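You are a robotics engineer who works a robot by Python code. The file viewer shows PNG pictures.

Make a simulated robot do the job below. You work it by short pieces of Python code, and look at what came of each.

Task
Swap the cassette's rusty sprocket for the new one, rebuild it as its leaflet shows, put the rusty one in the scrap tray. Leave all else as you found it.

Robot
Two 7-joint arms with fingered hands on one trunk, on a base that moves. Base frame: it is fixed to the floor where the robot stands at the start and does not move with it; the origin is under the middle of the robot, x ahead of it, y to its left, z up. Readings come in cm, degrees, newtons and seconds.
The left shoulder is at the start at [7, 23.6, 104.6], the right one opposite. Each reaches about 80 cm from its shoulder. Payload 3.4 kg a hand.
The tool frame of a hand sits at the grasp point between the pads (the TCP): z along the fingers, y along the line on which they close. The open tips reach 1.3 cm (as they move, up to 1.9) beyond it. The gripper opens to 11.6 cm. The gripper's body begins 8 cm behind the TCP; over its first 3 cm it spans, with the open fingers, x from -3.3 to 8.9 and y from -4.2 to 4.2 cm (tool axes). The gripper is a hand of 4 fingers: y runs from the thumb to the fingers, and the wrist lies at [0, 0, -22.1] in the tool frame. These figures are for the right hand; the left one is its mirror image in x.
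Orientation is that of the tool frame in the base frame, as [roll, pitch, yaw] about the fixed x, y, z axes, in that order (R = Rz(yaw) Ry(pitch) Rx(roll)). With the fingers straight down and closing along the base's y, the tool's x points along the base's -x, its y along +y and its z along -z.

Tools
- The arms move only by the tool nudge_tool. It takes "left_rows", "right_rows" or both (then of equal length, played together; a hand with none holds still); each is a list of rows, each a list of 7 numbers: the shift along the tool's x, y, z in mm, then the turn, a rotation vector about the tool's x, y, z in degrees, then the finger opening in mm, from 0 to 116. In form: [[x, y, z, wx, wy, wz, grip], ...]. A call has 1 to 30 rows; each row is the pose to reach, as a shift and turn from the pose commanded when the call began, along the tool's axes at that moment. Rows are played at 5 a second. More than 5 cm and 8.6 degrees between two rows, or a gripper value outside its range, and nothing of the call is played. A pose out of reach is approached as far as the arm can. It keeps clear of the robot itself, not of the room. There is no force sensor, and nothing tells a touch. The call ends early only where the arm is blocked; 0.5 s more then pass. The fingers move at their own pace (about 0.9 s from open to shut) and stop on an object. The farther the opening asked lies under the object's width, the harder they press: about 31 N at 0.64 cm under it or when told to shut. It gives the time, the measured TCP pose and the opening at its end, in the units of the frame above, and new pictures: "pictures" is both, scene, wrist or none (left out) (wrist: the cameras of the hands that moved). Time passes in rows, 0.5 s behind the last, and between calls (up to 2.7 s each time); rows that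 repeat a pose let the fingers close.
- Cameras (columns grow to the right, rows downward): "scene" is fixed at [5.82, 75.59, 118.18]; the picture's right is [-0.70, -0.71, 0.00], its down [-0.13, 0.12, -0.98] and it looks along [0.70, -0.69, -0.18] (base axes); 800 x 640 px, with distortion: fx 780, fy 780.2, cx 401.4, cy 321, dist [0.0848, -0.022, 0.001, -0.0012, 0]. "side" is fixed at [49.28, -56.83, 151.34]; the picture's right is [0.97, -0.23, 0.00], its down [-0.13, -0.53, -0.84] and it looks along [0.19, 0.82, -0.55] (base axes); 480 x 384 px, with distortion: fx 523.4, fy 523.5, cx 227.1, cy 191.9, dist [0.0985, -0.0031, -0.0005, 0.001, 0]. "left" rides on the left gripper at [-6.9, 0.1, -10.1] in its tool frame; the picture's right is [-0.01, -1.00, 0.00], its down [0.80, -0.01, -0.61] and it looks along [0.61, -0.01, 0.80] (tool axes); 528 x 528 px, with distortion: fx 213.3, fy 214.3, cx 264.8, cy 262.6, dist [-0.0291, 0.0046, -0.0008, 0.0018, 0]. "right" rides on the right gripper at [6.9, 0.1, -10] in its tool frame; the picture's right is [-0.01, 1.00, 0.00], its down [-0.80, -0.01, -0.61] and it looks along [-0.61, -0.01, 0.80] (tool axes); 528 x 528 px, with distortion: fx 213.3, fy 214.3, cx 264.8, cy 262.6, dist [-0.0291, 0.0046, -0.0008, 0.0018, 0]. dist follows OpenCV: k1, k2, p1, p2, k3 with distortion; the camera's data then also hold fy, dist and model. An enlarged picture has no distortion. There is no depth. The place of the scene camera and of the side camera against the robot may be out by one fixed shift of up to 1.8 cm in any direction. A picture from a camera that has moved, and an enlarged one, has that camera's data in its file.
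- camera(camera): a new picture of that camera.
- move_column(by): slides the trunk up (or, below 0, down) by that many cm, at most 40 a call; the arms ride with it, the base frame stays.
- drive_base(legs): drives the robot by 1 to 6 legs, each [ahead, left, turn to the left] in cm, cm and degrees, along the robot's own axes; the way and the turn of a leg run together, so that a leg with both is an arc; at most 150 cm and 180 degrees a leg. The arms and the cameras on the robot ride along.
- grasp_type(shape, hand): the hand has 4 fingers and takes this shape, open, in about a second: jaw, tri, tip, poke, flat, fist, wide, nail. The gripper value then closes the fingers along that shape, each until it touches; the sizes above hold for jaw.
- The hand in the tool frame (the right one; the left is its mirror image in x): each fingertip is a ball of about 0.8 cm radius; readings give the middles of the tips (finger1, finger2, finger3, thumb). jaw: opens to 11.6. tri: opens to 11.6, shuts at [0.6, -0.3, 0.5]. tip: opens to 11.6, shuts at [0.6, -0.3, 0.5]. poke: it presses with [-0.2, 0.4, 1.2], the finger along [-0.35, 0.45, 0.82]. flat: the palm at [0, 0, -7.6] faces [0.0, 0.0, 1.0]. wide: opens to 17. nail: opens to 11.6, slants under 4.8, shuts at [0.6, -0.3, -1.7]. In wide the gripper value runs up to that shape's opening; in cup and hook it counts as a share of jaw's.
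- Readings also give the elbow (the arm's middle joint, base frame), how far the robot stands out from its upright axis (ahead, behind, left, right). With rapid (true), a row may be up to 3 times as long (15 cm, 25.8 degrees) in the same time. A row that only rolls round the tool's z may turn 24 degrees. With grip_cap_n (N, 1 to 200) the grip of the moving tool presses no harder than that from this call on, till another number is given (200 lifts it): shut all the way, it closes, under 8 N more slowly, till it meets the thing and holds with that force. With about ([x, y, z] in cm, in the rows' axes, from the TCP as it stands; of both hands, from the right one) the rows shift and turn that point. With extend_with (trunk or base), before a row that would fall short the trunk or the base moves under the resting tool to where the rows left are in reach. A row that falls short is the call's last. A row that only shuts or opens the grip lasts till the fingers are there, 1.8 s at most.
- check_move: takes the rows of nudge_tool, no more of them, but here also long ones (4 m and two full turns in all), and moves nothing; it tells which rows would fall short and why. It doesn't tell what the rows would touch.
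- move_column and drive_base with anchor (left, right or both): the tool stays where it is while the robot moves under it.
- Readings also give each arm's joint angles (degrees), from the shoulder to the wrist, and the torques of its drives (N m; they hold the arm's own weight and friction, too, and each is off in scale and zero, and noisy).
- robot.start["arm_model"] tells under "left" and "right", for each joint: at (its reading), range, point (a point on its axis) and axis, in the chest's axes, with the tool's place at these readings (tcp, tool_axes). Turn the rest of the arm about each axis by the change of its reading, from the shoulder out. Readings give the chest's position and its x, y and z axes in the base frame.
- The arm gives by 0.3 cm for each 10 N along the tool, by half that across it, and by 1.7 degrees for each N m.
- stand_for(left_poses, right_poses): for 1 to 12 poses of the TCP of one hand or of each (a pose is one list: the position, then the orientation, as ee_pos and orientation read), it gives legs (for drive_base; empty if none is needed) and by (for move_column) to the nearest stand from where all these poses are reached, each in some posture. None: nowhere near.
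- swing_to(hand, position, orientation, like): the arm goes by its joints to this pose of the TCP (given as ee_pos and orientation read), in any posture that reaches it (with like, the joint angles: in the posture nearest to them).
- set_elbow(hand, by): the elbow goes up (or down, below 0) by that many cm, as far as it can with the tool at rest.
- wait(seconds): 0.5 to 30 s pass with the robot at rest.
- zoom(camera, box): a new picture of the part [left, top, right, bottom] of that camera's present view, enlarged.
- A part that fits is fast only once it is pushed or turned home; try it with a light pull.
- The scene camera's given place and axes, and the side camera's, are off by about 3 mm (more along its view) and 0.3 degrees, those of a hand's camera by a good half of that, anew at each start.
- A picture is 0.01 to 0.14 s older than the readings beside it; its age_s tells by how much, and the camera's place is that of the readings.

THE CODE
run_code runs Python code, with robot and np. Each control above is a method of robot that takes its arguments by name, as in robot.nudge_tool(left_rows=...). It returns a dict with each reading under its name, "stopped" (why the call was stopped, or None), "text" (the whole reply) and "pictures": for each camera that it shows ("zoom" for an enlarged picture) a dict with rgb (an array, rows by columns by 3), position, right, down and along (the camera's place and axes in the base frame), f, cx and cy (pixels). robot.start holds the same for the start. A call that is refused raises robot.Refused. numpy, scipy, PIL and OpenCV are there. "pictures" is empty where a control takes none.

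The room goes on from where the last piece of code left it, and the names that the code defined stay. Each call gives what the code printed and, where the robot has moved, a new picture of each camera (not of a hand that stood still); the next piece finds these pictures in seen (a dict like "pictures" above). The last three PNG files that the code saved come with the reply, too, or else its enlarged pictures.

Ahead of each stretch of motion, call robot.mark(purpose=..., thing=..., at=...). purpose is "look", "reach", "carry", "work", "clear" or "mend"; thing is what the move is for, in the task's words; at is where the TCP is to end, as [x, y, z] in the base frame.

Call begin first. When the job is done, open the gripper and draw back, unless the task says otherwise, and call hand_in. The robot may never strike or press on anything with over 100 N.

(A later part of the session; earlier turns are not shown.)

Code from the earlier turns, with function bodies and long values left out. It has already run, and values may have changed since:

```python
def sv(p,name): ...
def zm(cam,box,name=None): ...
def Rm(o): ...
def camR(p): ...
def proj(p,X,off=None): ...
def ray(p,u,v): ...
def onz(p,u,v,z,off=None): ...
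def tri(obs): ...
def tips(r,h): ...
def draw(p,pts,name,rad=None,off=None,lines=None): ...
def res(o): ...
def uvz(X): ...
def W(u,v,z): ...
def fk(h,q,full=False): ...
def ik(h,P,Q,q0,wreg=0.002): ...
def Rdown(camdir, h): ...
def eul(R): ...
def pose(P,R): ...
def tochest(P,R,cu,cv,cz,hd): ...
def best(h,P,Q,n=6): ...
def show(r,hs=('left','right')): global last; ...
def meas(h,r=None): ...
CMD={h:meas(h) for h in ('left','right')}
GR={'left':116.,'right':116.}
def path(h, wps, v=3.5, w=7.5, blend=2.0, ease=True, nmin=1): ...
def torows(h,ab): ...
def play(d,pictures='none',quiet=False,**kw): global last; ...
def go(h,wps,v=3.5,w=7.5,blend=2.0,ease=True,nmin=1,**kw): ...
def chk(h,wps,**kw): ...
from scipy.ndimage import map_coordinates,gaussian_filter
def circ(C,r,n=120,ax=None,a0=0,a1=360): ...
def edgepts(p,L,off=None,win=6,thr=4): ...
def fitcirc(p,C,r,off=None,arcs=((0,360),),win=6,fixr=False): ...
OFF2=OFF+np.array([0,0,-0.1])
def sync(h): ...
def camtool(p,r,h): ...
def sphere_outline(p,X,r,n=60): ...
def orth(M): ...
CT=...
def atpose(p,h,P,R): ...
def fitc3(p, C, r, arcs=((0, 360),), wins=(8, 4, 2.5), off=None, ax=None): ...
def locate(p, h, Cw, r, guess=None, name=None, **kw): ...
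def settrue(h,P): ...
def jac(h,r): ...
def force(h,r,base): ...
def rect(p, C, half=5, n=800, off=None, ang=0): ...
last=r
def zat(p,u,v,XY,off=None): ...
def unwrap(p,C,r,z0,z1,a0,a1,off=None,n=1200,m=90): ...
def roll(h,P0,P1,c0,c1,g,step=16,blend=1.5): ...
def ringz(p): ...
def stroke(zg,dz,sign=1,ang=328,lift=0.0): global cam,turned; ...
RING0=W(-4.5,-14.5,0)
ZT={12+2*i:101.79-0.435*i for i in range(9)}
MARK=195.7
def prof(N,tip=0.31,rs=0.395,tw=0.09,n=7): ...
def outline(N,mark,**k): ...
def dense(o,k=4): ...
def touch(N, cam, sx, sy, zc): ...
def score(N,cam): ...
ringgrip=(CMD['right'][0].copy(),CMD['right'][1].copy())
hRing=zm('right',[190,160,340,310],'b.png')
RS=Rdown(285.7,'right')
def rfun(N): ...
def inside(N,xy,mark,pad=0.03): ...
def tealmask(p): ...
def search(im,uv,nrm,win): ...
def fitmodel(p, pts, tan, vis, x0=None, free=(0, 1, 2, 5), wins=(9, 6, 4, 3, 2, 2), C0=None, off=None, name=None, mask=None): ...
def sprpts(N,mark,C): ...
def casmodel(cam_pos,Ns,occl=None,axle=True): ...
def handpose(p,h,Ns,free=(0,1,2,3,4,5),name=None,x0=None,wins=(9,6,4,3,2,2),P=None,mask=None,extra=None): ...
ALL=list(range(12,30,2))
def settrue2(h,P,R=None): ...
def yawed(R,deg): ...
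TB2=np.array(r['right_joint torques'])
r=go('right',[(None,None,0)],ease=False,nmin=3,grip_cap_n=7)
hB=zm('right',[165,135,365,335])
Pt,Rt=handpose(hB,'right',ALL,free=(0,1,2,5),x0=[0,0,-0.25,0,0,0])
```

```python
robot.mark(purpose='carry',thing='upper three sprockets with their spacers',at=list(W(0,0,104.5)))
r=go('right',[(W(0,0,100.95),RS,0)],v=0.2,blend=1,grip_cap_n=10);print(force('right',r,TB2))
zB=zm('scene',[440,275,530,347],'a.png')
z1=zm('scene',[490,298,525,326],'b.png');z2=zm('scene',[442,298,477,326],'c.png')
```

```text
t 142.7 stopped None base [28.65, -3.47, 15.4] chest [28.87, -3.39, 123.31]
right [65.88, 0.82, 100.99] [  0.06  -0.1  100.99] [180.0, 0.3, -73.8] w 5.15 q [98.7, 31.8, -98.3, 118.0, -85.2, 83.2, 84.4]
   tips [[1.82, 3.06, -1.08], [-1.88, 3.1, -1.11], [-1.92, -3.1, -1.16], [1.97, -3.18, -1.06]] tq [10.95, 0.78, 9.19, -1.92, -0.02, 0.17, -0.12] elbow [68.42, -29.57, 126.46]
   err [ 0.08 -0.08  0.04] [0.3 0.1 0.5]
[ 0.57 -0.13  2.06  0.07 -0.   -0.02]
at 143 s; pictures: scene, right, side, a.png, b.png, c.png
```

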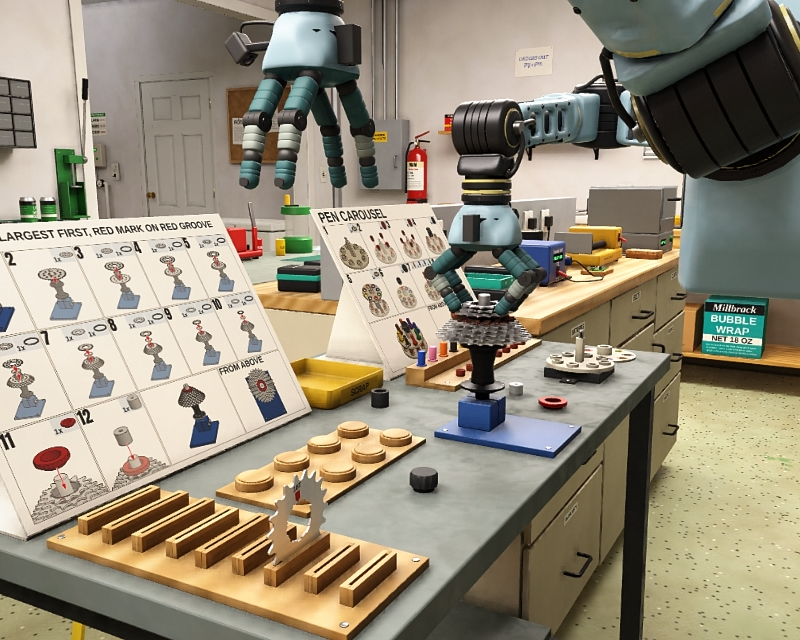

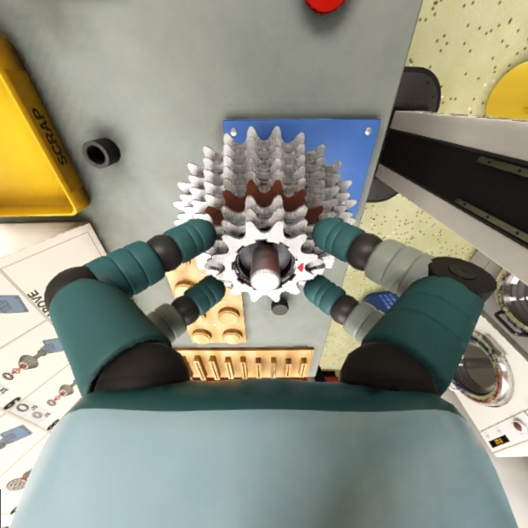

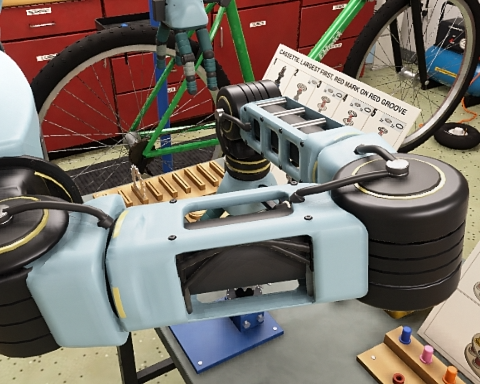

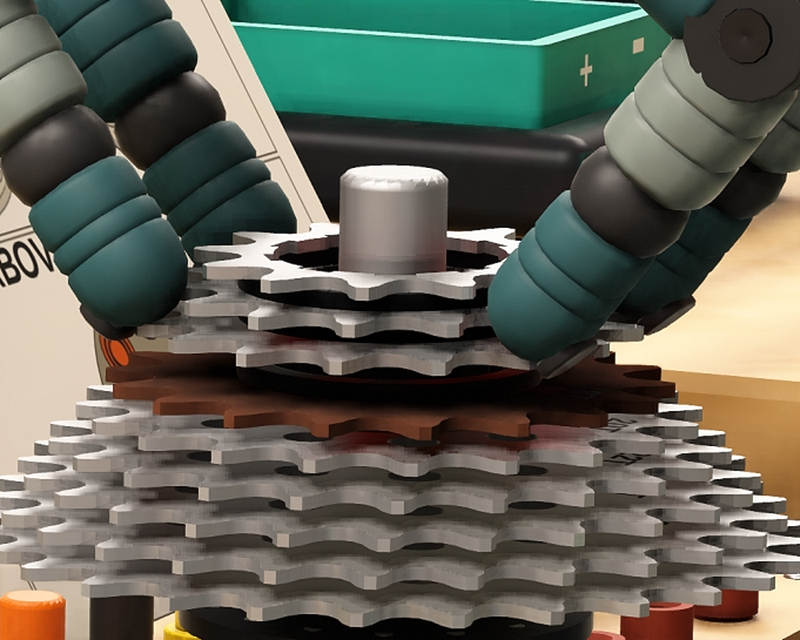

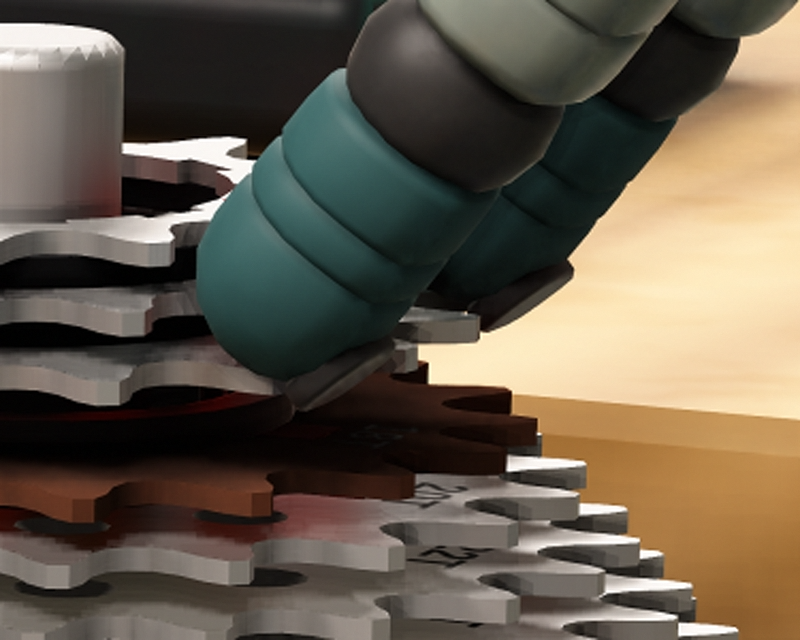

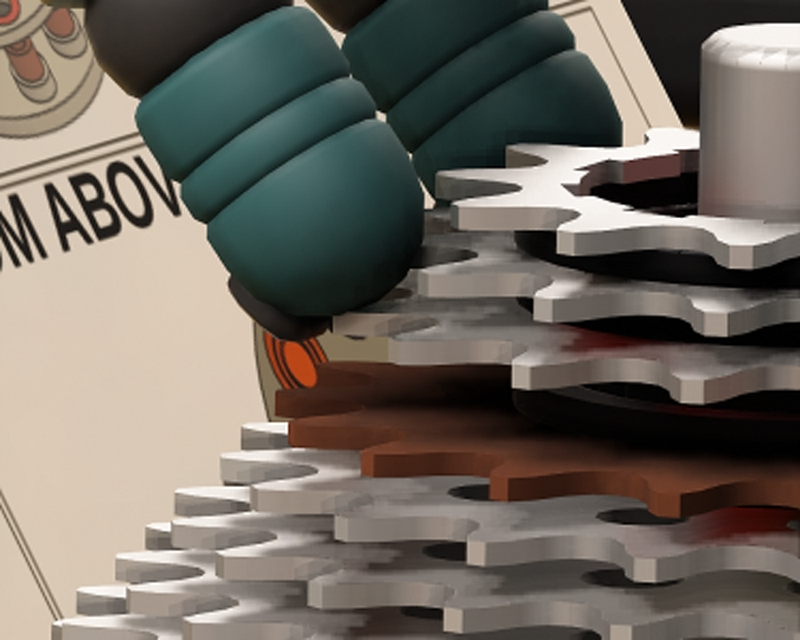

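```python
r=go('right',[(W(0,0,102.0),RS,0,0.5),(W(0,0,104.6),RS,0)],v=0.7,blend=2);print(force('right',r,TB2))
zB=zm('scene',[440,262,530,334],'a.png');hB=zm('right',[195,195,335,335],'c.png')
def fitspr(q,N,C,mark,above=(),free=(0,1,2,5),name=None,wins=(9,6,4,3,2,2),off=None,mask=None):
    m,t=sprpts(N,mark,np.array(C,float));v=np.ones(len(m),bool);cp=np.array(q['position'])
    for M,dz in above:
        for z in (C[2]+dz,C[2]+dz-0.18):
            w_=m+(cp-m)*((z-m[:,2])/(cp[2]-m[:,2]))[:,None];v&=~inside(M,(w_-C)[:,:2],mark,0.08)
    x,res,n=fitmodel(q,m,t,v,None,(0,1),wins[:2],np.array(C,float),off=off,mask=mask)
    x,res,n=fitmodel(q,m,t,v,x,free,wins[1:],np.array(C,float),name=name,off=off,mask=mask)
    return np.array(C)+x[:3],mark+x[5],x[3:5],res,n
def stackpose(p,name=None,dz=0.55):
    P,R=CMD['right'];q=atpose(p,'right',P,R);out={}
    for N,ab in ((12,()),(14,((12,.435),)),(16,((14,.435),(12,.87)))):
        mk=MARK+(np.degrees(np.arctan2(R[1,0],R[0,0]))%360-285.7)
        C,mk2,tl,res,n=fitspr(q,N,P+[0,0,ZT[N]-100.92+0.42],mk,ab,name=name if N==12 else None)
        out[N]=(R.T@(C-P),mk2-mk);print(N,'in hand',out[N][0],'turn',round(mk2-mk,2),res,n)
    return out
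SP0=stackpose(hB,'b.png')
```

```text
t 144.7 stopped None base [28.65, -3.47, 15.4] chest [28.88, -3.38, 123.31]
right [65.97, 0.78, 104.65] [  0.13  -0.16 104.65] [180.0, 0.3, -73.8] w 5.15 q [101.8, 32.2, -94.5, 117.5, -80.3, 86.8, 83.8]
   tips [[1.82, 3.06, -1.08], [-1.9, 2.94, -1.12], [-1.92, -3.1, -1.16], [1.97, -3.18, -1.06]] tq [10.91, -0.29, 8.78, -2.12, 0.17, 0.23, -0.13] elbow [68.21, -29.79, 127.79]
   err [ 0.17 -0.12  0.05] [0.3 0.1 0.5]
[-0.26 -0.01  1.69 -0.02 -0.01 -0.01]
12 in hand [-0.027 -0.03  -1.289] turn -0.08 0.51 185
14 in hand [-0.048 -0.028 -0.83 ] turn -0.18 0.52 112
16 in hand [ 0.073 -0.028 -0.494] turn 0.07 0.48 72
at 145 s; pictures: scene, right, side, a.png, c.png, b.png
```

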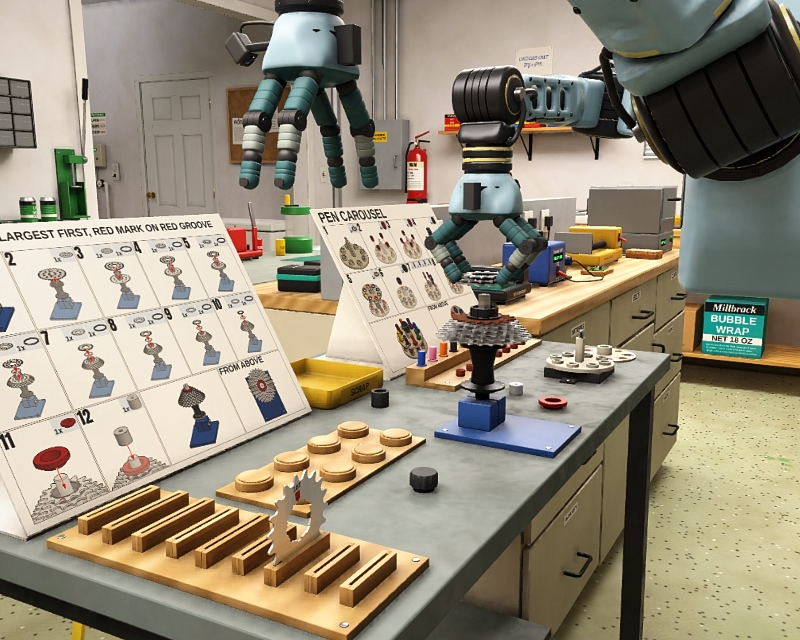

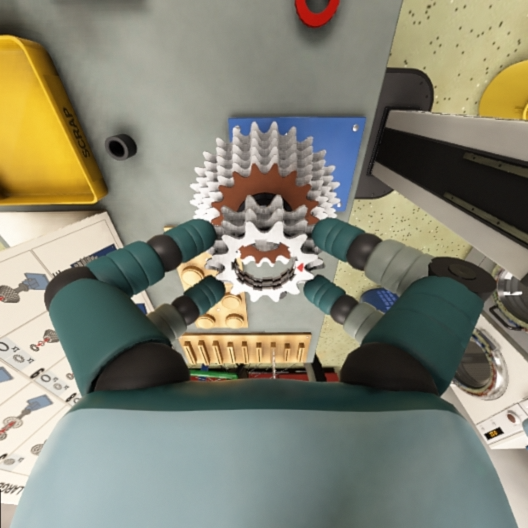

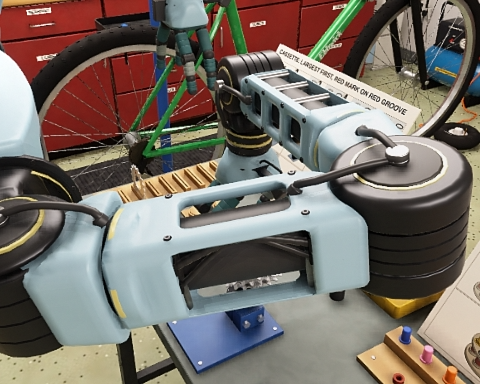

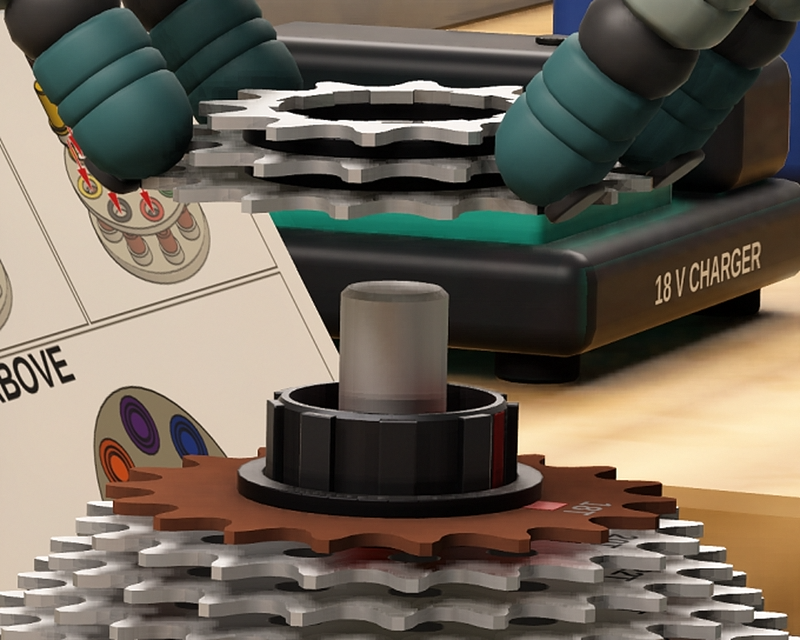

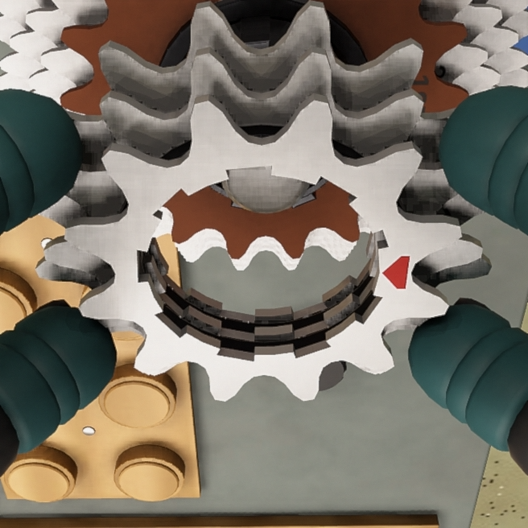

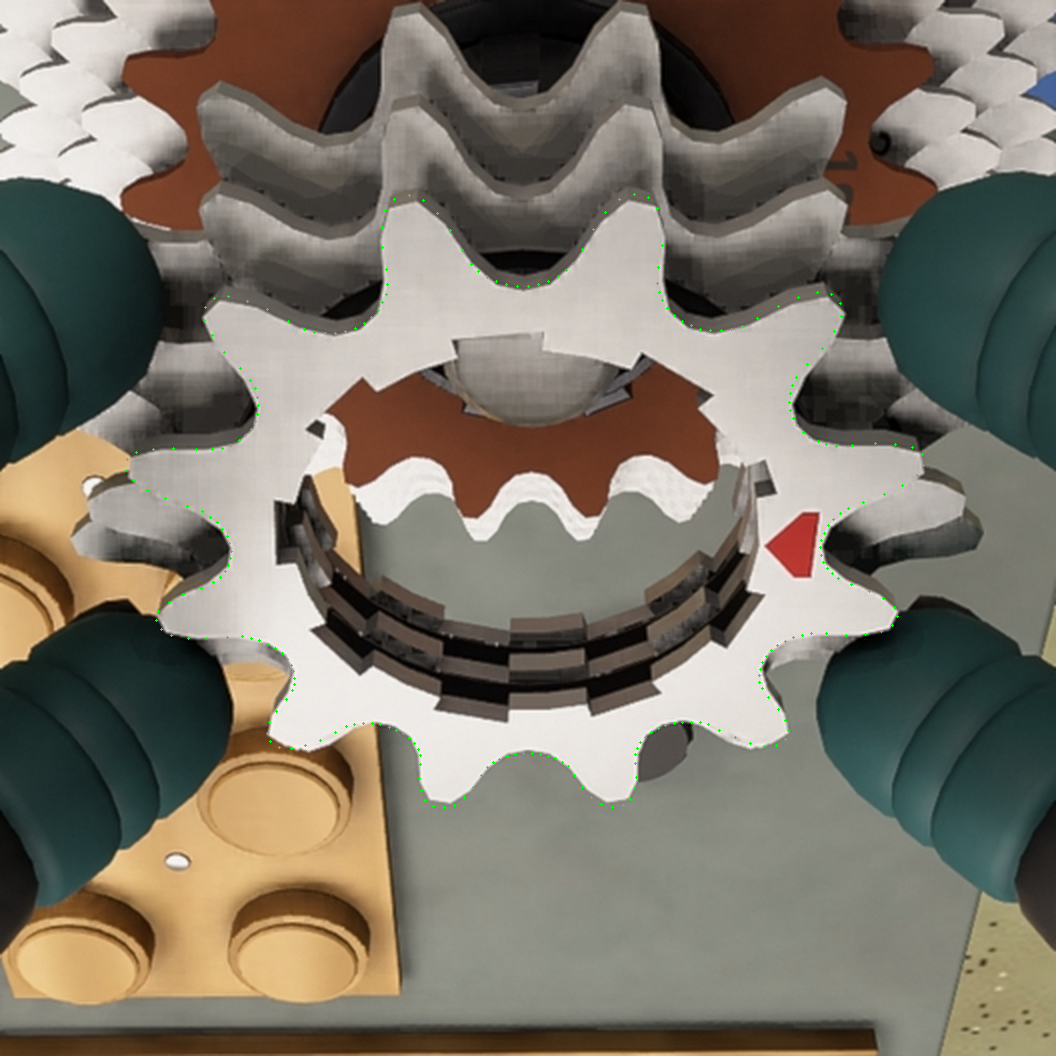

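```python
hStack0=hB
q=atpose(hRing,'right',*ringgrip);print('ring on table',fitc3(q,RING0+[0,0,86.95],1.15,arcs=((-110,110),),wins=(14,8,4,2.5)),fitc3(q,RING0+[0,0,86.95],1.915,wins=(14,8,4,2.5)),RING0)
sync('left');RLf=Rdown(105.7,'left')
print(last['left_joint angles'],last['left_ee_pos'])
chk('left',[(W(2,16,112),Rdown(70,'left'),80),(W(0,0,104),RLf,64),(W(0,0,100.5),RLf,64),(W(0,0,105),RLf,64),(W(6.4,19.8,100),RLf,64),(W(6.4,19.8,87),RLf,64)])
chk('left',[(W(2,16,112),Rdown(105,'left'),80),(W(0,0,104),Rdown(200,'left'),64)])
chk('right',[(W(-2,-8,105.5),RS,0),(RING0+[0,0,100],RS,0),(RING0+[0,0,87.3],RS,0)])
```

```text
ring on table (array([ 65.358, -14.174,  87.103]), 0.004270929000195434) (array([ 65.456, -14.183,  87.194]), 0.021984298832520843) [ 65.339 -14.275   0.   ]
[-26.4, 132.0, 44.5, 109.6, -52.0, 86.4, -46.2] [62.58, 29.89, 117.56]
27 left hand would fall short: row 10, 11, 12, 13, 14, 15, 16, 17, 18, 19, 20, 25, 26, 27 (row 10: joint 1, 2 at its end (1 is at the shoulder); short by 1.8 cm and 4.0 degrees; another posture of the arm reaches the last pose; with extend_with the robot looks for a place from which the rows are in reach)
left fingertips at the last pose, as now bent (base frame): [[59.6, 21.6, 86.6], [60.6, 17.9, 86.6], [73.3, 21.5, 86.6], [72.3, 25.2, 86.6]]
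27 left hand would fall short: row 17, 18, 19, 20, 21, 22, 23, 24, 25, 26, 27 (row 17: joint 1, 2 at its end (1 is at the shoulder); short by 1.6 cm and 7.0 degrees; the last pose is in reach with the trunk moved by -30.0 cm; with extend_with the robot looks for a place from which the rows are in reach)
left fingertips at the last pose, as now bent (base frame): [[66.2, -6.1, 103.6], [69.7, -4.8, 103.6], [65.2, 7.6, 103.6], [61.6, 6.3, 103.6]]
11 every row is in reach
right fingertips at the last pose, as now bent (base frame): [[63.1, -17.0, 88.4], [62.1, -13.3, 88.4], [68.0, -11.6, 88.4], [69.1, -15.3, 88.4]]
at 145 s; pictures: scene, side
```

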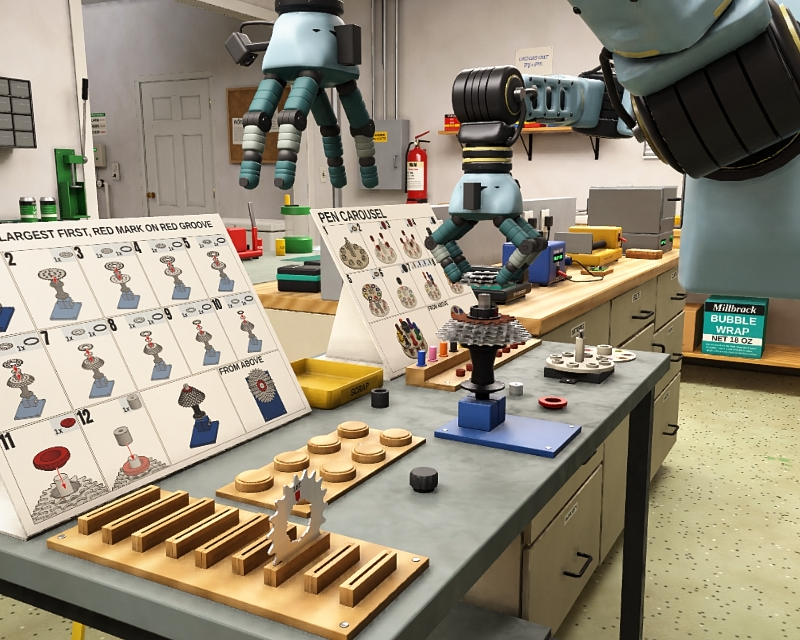

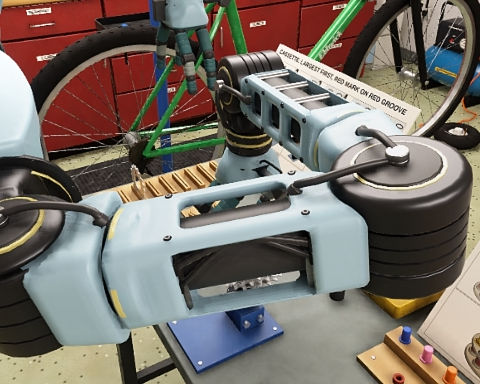

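```python
RING0=np.array([65.36,-14.18,0])
robot.mark(purpose='carry',thing='upper three sprockets with their spacers',at=list(RING0+[0,0,87.45]))
stackhub=CMD['right'][0].copy()
r=go('right',[(W(-2.5,-9,105),RS,0),(RING0+[0,0,101],RS,0),(RING0+[0,0,90],RS,0),(RING0+[0,0,87.45],RS,0,0.4)],v=2.3,blend=3)
hB=zm('right',[195,195,335,335],'c.png');stackpose(hB)
zB=zm('scene',[510,370,590,434],'a.png')
```

```text
t 149.1 stopped None base [28.65, -3.47, 15.4] chest [29.0, -3.49, 123.32]
right [65.68, -14.28, 87.59] [ -4.17 -14.6   87.59] [180.0, 0.4, -73.8] w 5.15 q [82.4, 62.4, -111.5, 131.1, -112.0, 71.5, 72.1]
   tips [[1.86, 3.06, -1.01], [-1.9, 2.94, -1.12], [-1.92, -3.1, -1.16], [1.97, -3.18, -1.06]] tq [7.94, 1.05, 7.64, 0.78, 0.07, 0.13, -0.13] elbow [61.87, -42.6, 120.44]
   err [ 0.32 -0.1   0.14] [0.4 0.1 0.5]
12 in hand [-0.007 -0.006 -1.296] turn -0.17 0.6 182
14 in hand [-0.017 -0.027 -0.866] turn -0.22 0.49 111
16 in hand [ 0.066 -0.043 -0.48 ] turn 0.17 0.47 74
at 149 s; pictures: scene, right, side, c.png, a.png
```

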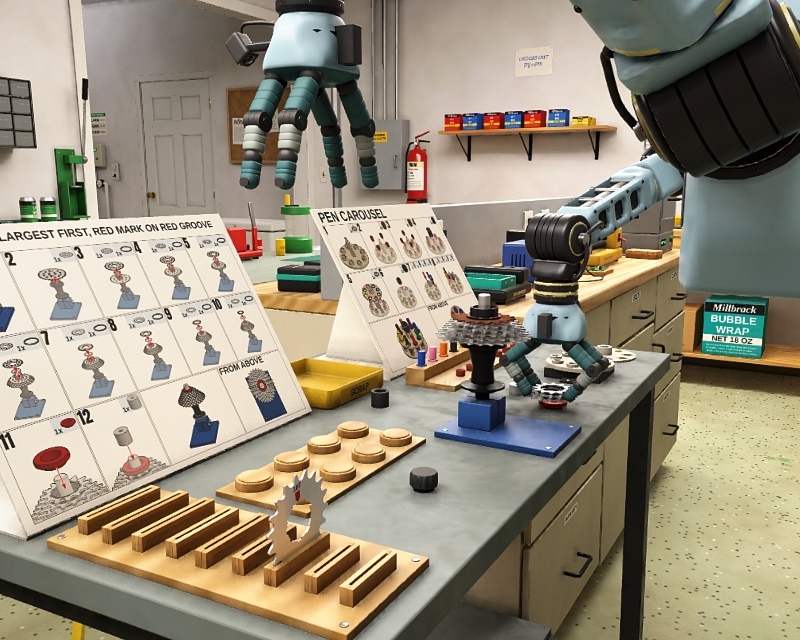

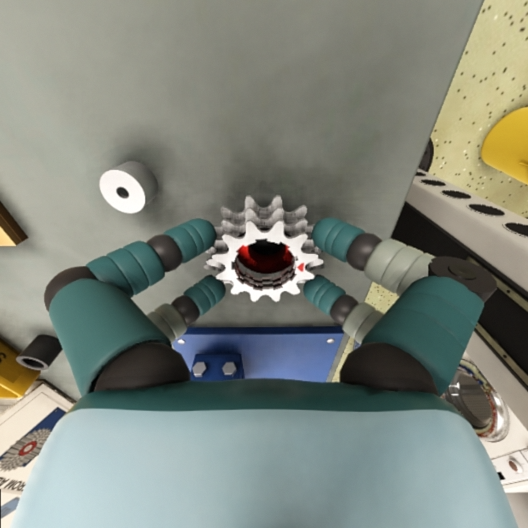

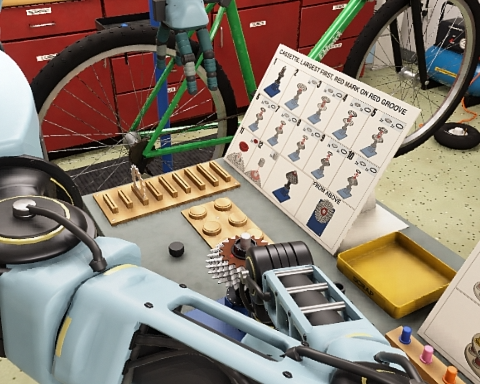

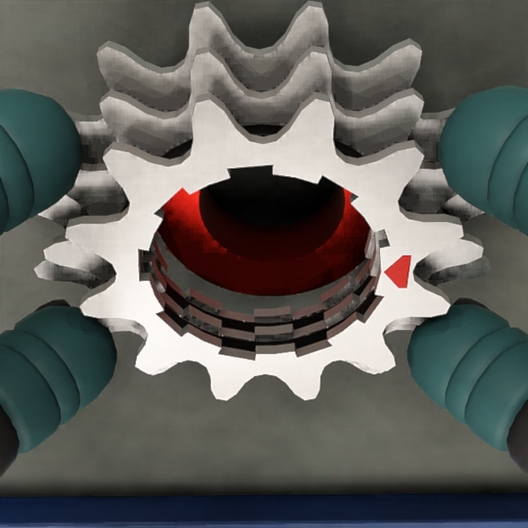

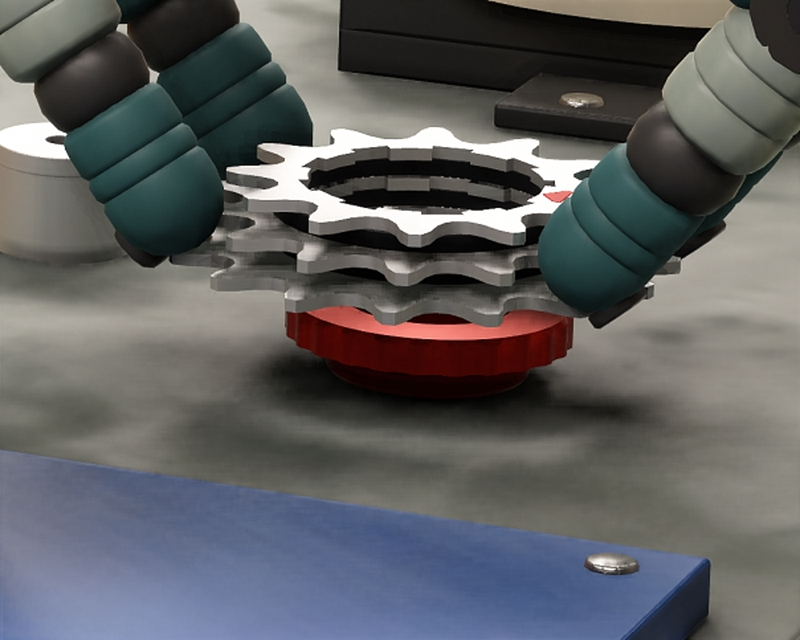

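```python
def chest(r=None):
    r=r or last;return np.array(r['chest position']),np.array(r['chest axes']).T
def ikw(h,P,R,q0,wreg=0.002):
    C,A=chest();return ik(h,A.T@(P-C),A.T@R,np.array(q0,float),wreg)
def fkw(h,q):
    C,A=chest();P,Q,pts=fk(h,q,True);return C+A@P,A@Q,[C+A@p for p in pts]
q0=np.array(last['left_joint angles'])
for P,cd in [(W(2,14,113),105.7),(W(0,0,108),105.7),(W(0,0,100.5),105.7),(W(0,0,102),200),(W(6.4,19.8,87),105.7)]:
    q,e=ikw('left',P,Rdown(cd,'left'),[111,15,-100,100,-69,81,90]);print(uvz(P),cd,q.round(),round(e,2),uvz(fkw('left',q)[2][3]))
q1,e=ikw('left',W(1,8,111),RLf,[120,15,-105,100,-69,81,90])
for s in np.linspace(0,1,9):
    P,R,pts=fkw('left',q0+(q1-q0)*s);print(round(s,2),uvz(P),R[:,2].round(2),uvz(pts[3]))
```

```text
[  2.  14. 113.] 105.7 [117.  36. -97. 112. -67.  90.  75.] 0.0 [ -8.33  42.64 133.85]
[  0.   0. 108.] 105.7 [112.   8. -98.  98. -69.  82.  87.] 0.0 [ -4.2   30.03 133.19]
[  0.    0.  100.5] 105.7 [ 105.    7. -105.   99.  -76.   75.   89.] 0.0 [ -3.18  29.41 129.97]
[  0.   0. 102.] 200 [ 129.   -3. -123.   99.  -49.   57.  172.] 0.0 [ -7.81  25.27 139.29]
[ 6.4 19.8 87. ] 105.7 [  95.   36. -122.  104.  -93.   61.   68.] 0.0 [ -6.23  43.19 124.05]
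0.0 [  4.36  28.58 117.85] [ 0. -0. -1.] [-19.11  48.09 140.15]
0.12 [  4.34  36.65 119.21] [ 0.13 -0.11 -0.99] [-25.19  52.57 136.98]
0.25 [  3.86  39.93 117.69] [ 0.25 -0.28 -0.93] [-28.25  55.47 131.14]
0.38 [  4.64  37.69 115.28] [ 0.3  -0.46 -0.83] [-27.34  56.49 124.79]
0.5 [  5.97  30.87 114.15] [ 0.26 -0.62 -0.74] [-22.86  55.56 120.25]
0.62 [  5.97  21.73 114.56] [ 0.14 -0.68 -0.72] [-16.48  52.81 119.21]
0.75 [  3.84  13.25 114.85] [-0.   -0.61 -0.8 ] [-10.43  48.57 122.13]
0.88 [  1.21   8.13 113.4 ] [-0.06 -0.37 -0.93] [ -6.77  43.27 128.19]
1.0 [  1.   8. 111.] [-0. -0. -1.] [ -6.69  37.38 135.65]
at 149 s; pictures: none, as the robot has not moved
```

```python
robot.mark(purpose='reach',thing='rusty sprocket with its spacer',at=list(W(0,0,100.2)))
r=robot.grasp_type(shape='nail',hand='left')
r=robot.swing_to(hand='left',position=list(W(0,0,106.5)),orientation=eul(RLf),like=[110,8,-100,98,-70,80,87]);show(r)
CMD['left']=(W(0,0,106.5),RLf);GR['left']=116.
hL=zm('left',[180,95,350,265],'c.png');hB=zm('right',[195,195,335,335]);stackpose(hB)
```

```text
t 154.6 stopped None base [28.65, -3.47, 15.4] chest [29.04, -3.55, 123.41]
left [65.82, 0.84, 106.48] [  0.    -0.06 106.48] [-180.0, 0.2, -74.6] w 11.6 q [110.2, 7.9, -99.0, 99.2, -71.2, 81.2, 88.4]
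   tips [[-1.82, 6.58, 0.5], [1.97, 6.56, 0.58], [1.82, -6.6, 0.46], [-1.88, -6.55, 0.49]] tq [11.12, 2.49, 5.42, -2.03, 0.05, 0.12, 0.0] elbow [53.72, 29.09, 132.38]
right [65.7, -14.22, 87.36] [ -4.14 -14.54  87.36] [180.0, 0.4, -73.8] w 5.15 q [81.7, 62.2, -111.1, 130.9, -112.3, 71.5, 72.2]
   tips [[1.86, 2.94, -1.18], [-1.9, 2.94, -1.12], [-1.92, -3.1, -1.16], [1.97, -3.18, -1.06]] tq [7.85, 0.66, 7.32, 0.66, 0.11, 0.16, -0.16] elbow [61.87, -42.6, 120.44]
12 in hand [-0.01  -0.019 -1.296] turn -0.24 0.71 175
14 in hand [-0.037 -0.044 -0.841] turn -0.3 0.52 108
16 in hand [ 0.048 -0.053 -0.445] turn 0.28 0.49 77
at 155 s; pictures: scene, left, side, c.png
```

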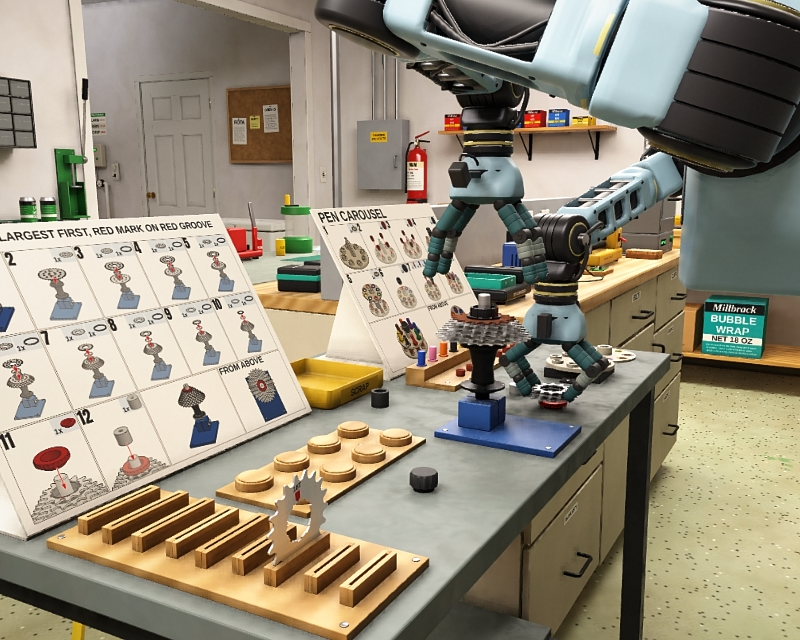

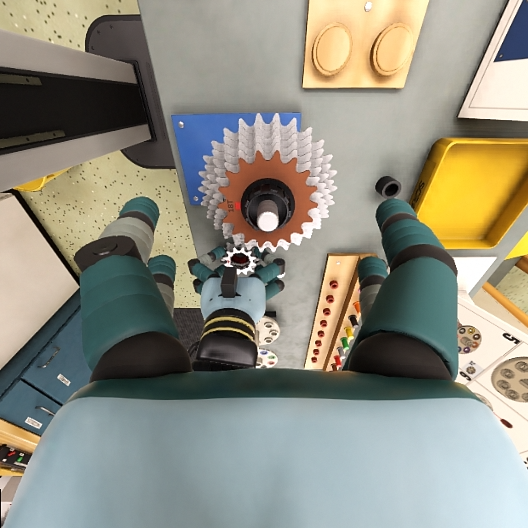

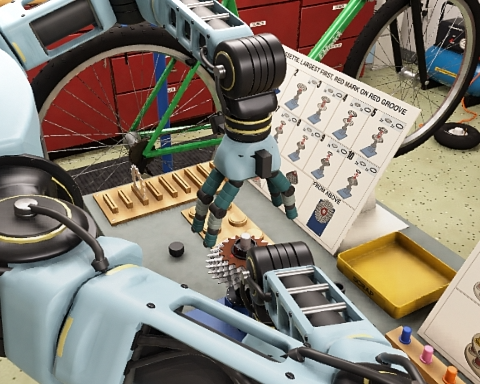

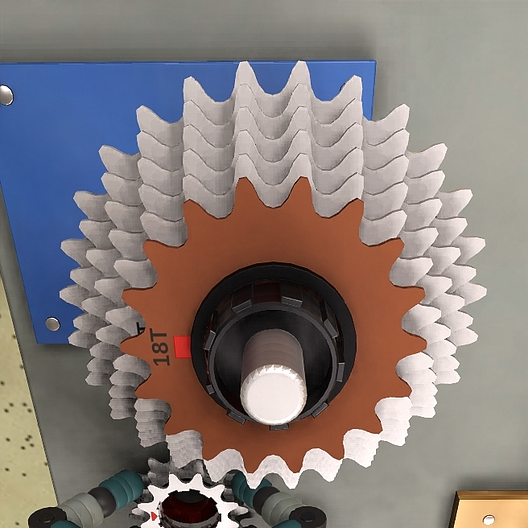

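```python
LOW=[18,20,22,24,26,28]
Pt,Rt=handpose(hL,'left',LOW,free=(0,1,2,5),wins=(14,9,5,3,2,2),name='b.png')
settrue2('left',Pt,Rt)
r=go('left',[(W(0,0,103.5),RLf,66),(W(0,0,102.2),RLf,62,0.5)],v=1.2,blend=1.5)
r=robot.wait(seconds=0.7);show(r,('left',))
hL=zm('left',[165,120,365,320]);Pt,Rt=handpose(hL,'left',LOW,free=(0,1,2,5),name='b.png')
zB=zm('scene',[430,262,540,350]);draw(zB,Pt+np.array(r['left_fingertips'])@Rt.T,'a.png',0.78,OFF2)
hL2=zm('left',[175,170,355,350]);q=atpose(hL2,'left',Pt,Rt)
draw(q,None,'c.png',lines=[sphere_outline(q,Pt+Rt@np.array(t),0.78) for t in r['left_fingertips']])
```

```text
true [ 65.656   0.998 106.232] d [-0.144  0.098 -0.268] rot [ 0.     0.    -0.214] res 0.59 943
t 156.4 stopped None base [28.65, -3.47, 15.4] chest [29.04, -3.55, 123.41]
left [66.03, 0.87, 102.34] [  0.21  -0.09 102.34] [179.9, 0.1, -74.1] w 6.37 q [106.7, 7.0, -102.7, 99.5, -75.1, 77.3, 89.6]
   tips [[-1.88, 3.0, -0.34], [1.94, 3.03, -0.33], [1.94, -3.0, -0.33], [-1.93, -3.41, -0.39]] tq [10.48, 1.32, 5.31, -2.11, 0.0, 0.09, -0.04] elbow [54.71, 28.82, 130.65]
   err [ 0.23 -0.03  0.14] [0.1 0.1 0.2]
t 157.1 stopped None base [28.65, -3.47, 15.4] chest [29.04, -3.55, 123.41]
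left [66.03, 0.87, 102.34] [  0.21  -0.09 102.34] [179.9, 0.1, -74.1] w 6.18 q [106.7, 7.0, -102.7, 99.5, -75.1, 77.3, 89.7]
   tips [[-1.86, 3.85, -0.51], [1.9, 3.91, -0.52], [1.83, -3.94, -0.53], [-1.93, -3.9, -0.46]] tq [10.99, 2.04, 5.45, -1.85, 0.0, 0.07, 0.0] elbow [54.71, 28.82, 130.65]
true [ 65.796   0.995 102.028] d [-0.004  0.095 -0.172] rot [0.    0.    0.034] res 0.61 816
at 157 s; pictures: scene, left, side, b.png, a.png, c.png
```

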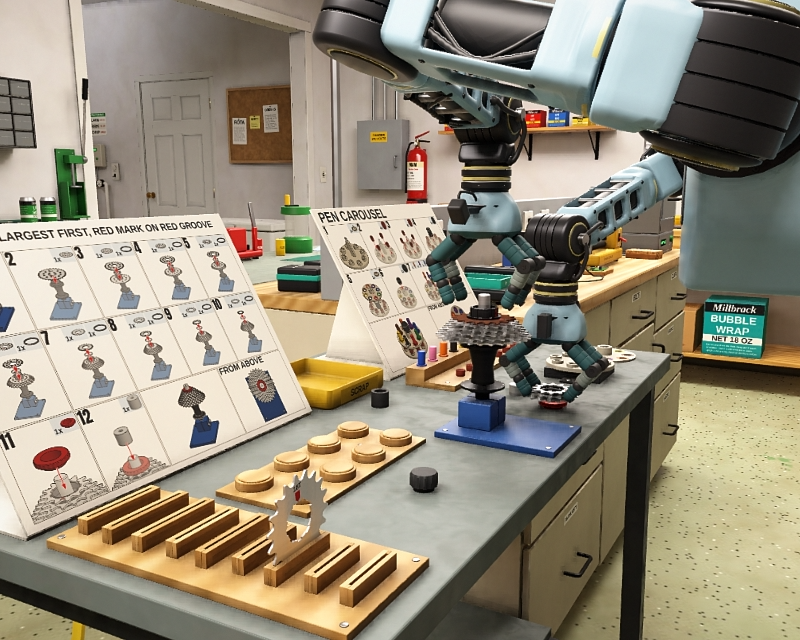

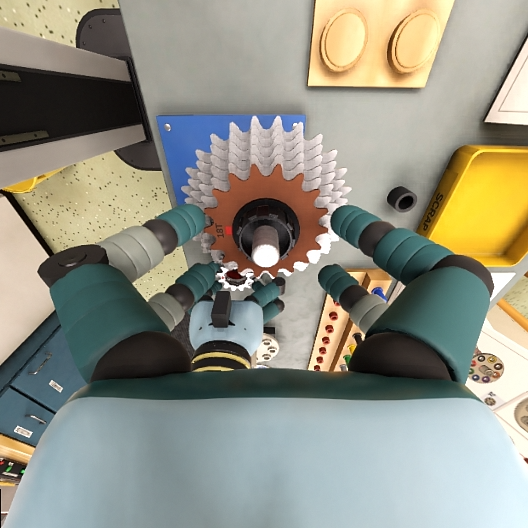

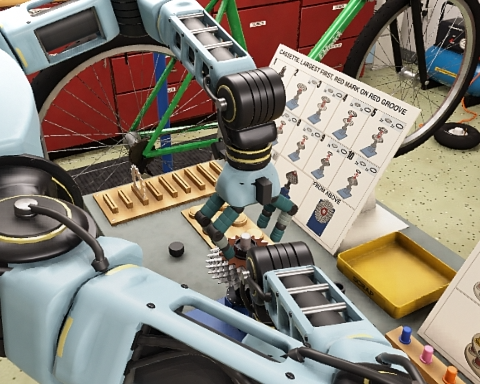

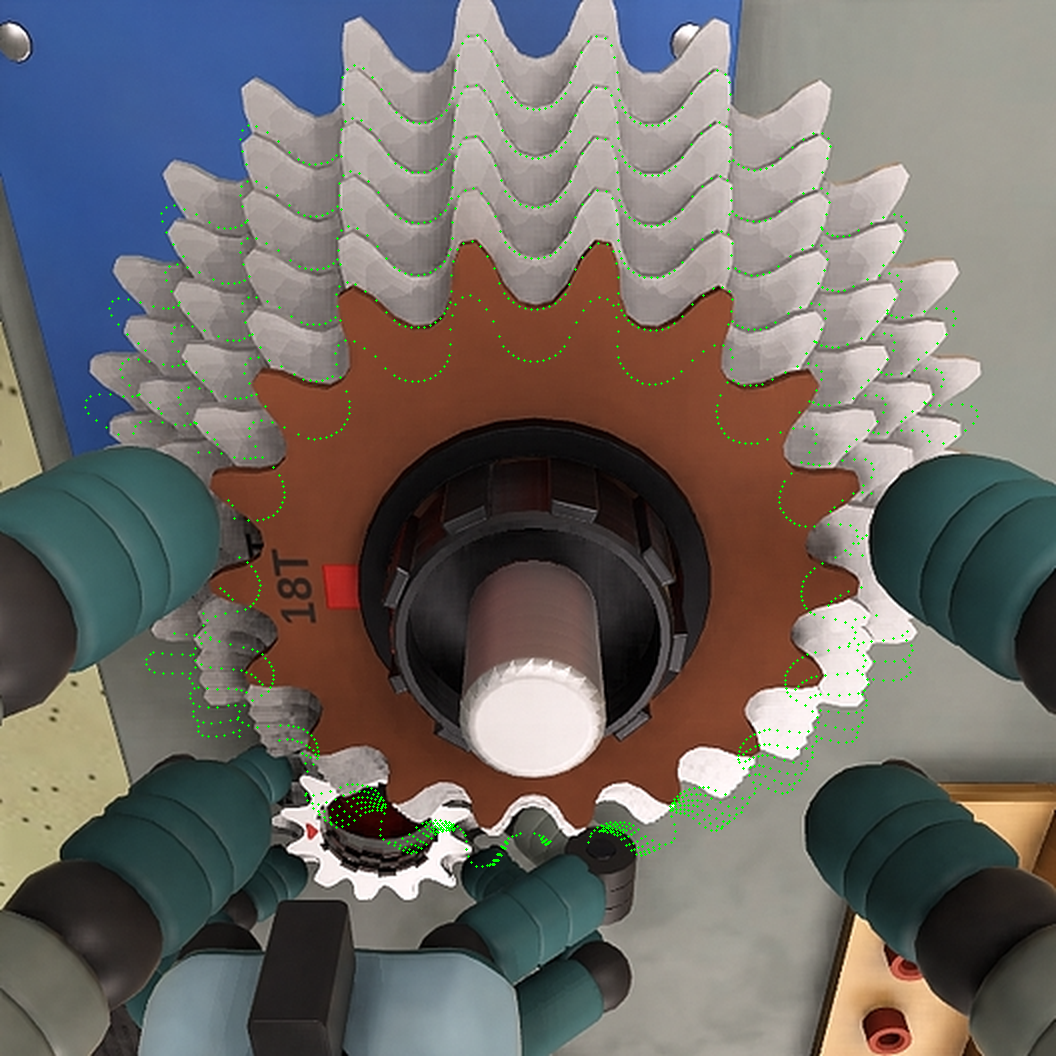

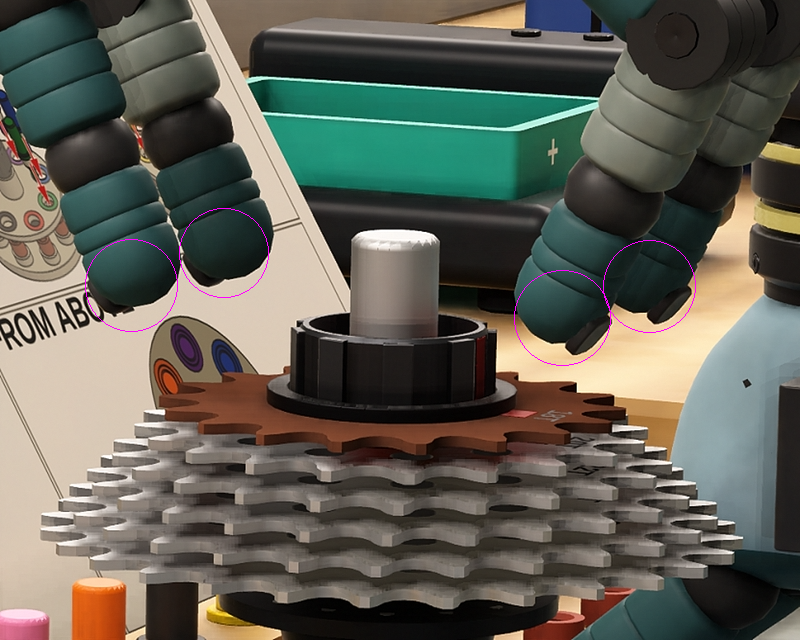

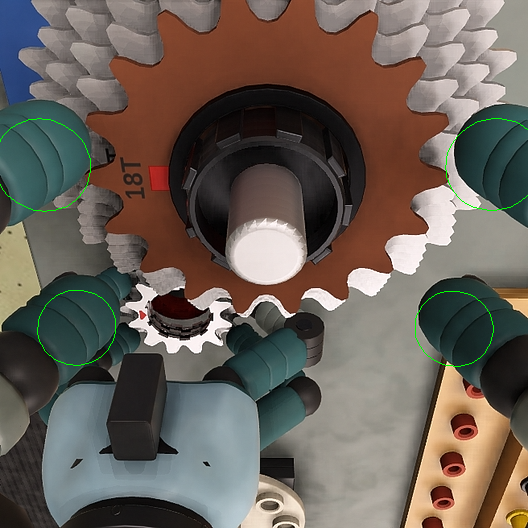

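```python
c,M=CT['left'];CT['left']=(c+0.28*M[1]-0.04*M[0],M);print(CT['left'][0])
def handpose_ms(p,h,Ns,name=None,free=(0,1,2,5),span=0.5,**k):
    # several starts along the camera's heading, keep the best
    P0,R=CMD[h];q=atpose(p,h,P0,R);pts,tan,vis=casmodel(q['position'],Ns);C0=W(0,0,ZT[Ns[0]]);best_=None
    if 'extra' in k and k['extra'] is not None: vis=vis&k['extra'](q,pts)
    g=gaussian_filter(p['rgb'].astype(float).mean(2),1.2);G=np.hypot(*np.gradient(g));G=np.minimum(G,12)
    for dx in np.arange(-span,span+.01,0.04):
        for dy in np.arange(-span,span+.01,0.04):
            uv=proj(q,pts[vis][::3]+[dx,dy,0]);sc_=map_coordinates(G,[uv[:,1],uv[:,0]],order=1).mean()
            if best_ is None or sc_>best_[0]: best_=(sc_,dx,dy)
    return handpose(p,h,Ns,free=free,name=name,x0=[best_[1],best_[2],0,0,0,0],wins=(5,4,4,3,2,2),**k)
Pt,Rt=handpose_ms(hL,'left',LOW,name='b.png')
tn=np.array([[-1.9,3.9,-.5],[1.9,3.9,-.5],[1.9,-3.9,-.5],[-1.9,-3.9,-.5]])
draw(zB,Pt+tn@Rt.T,'a.png',0.77,OFF2)
q=atpose(hL2,'left',Pt,Rt);draw(q,None,'c.png',lines=[sphere_outline(q,Pt+Rt@np.array(t),0.77) for t in tn])
```

```text
[ -6.697   0.138 -10.25 ]
true [ 65.855   0.777 102.159] d [ 0.055 -0.123 -0.041] rot [ 0.     0.    -0.456] res 0.5 1555
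at 157 s; pictures: b.png, a.png, c.png
```

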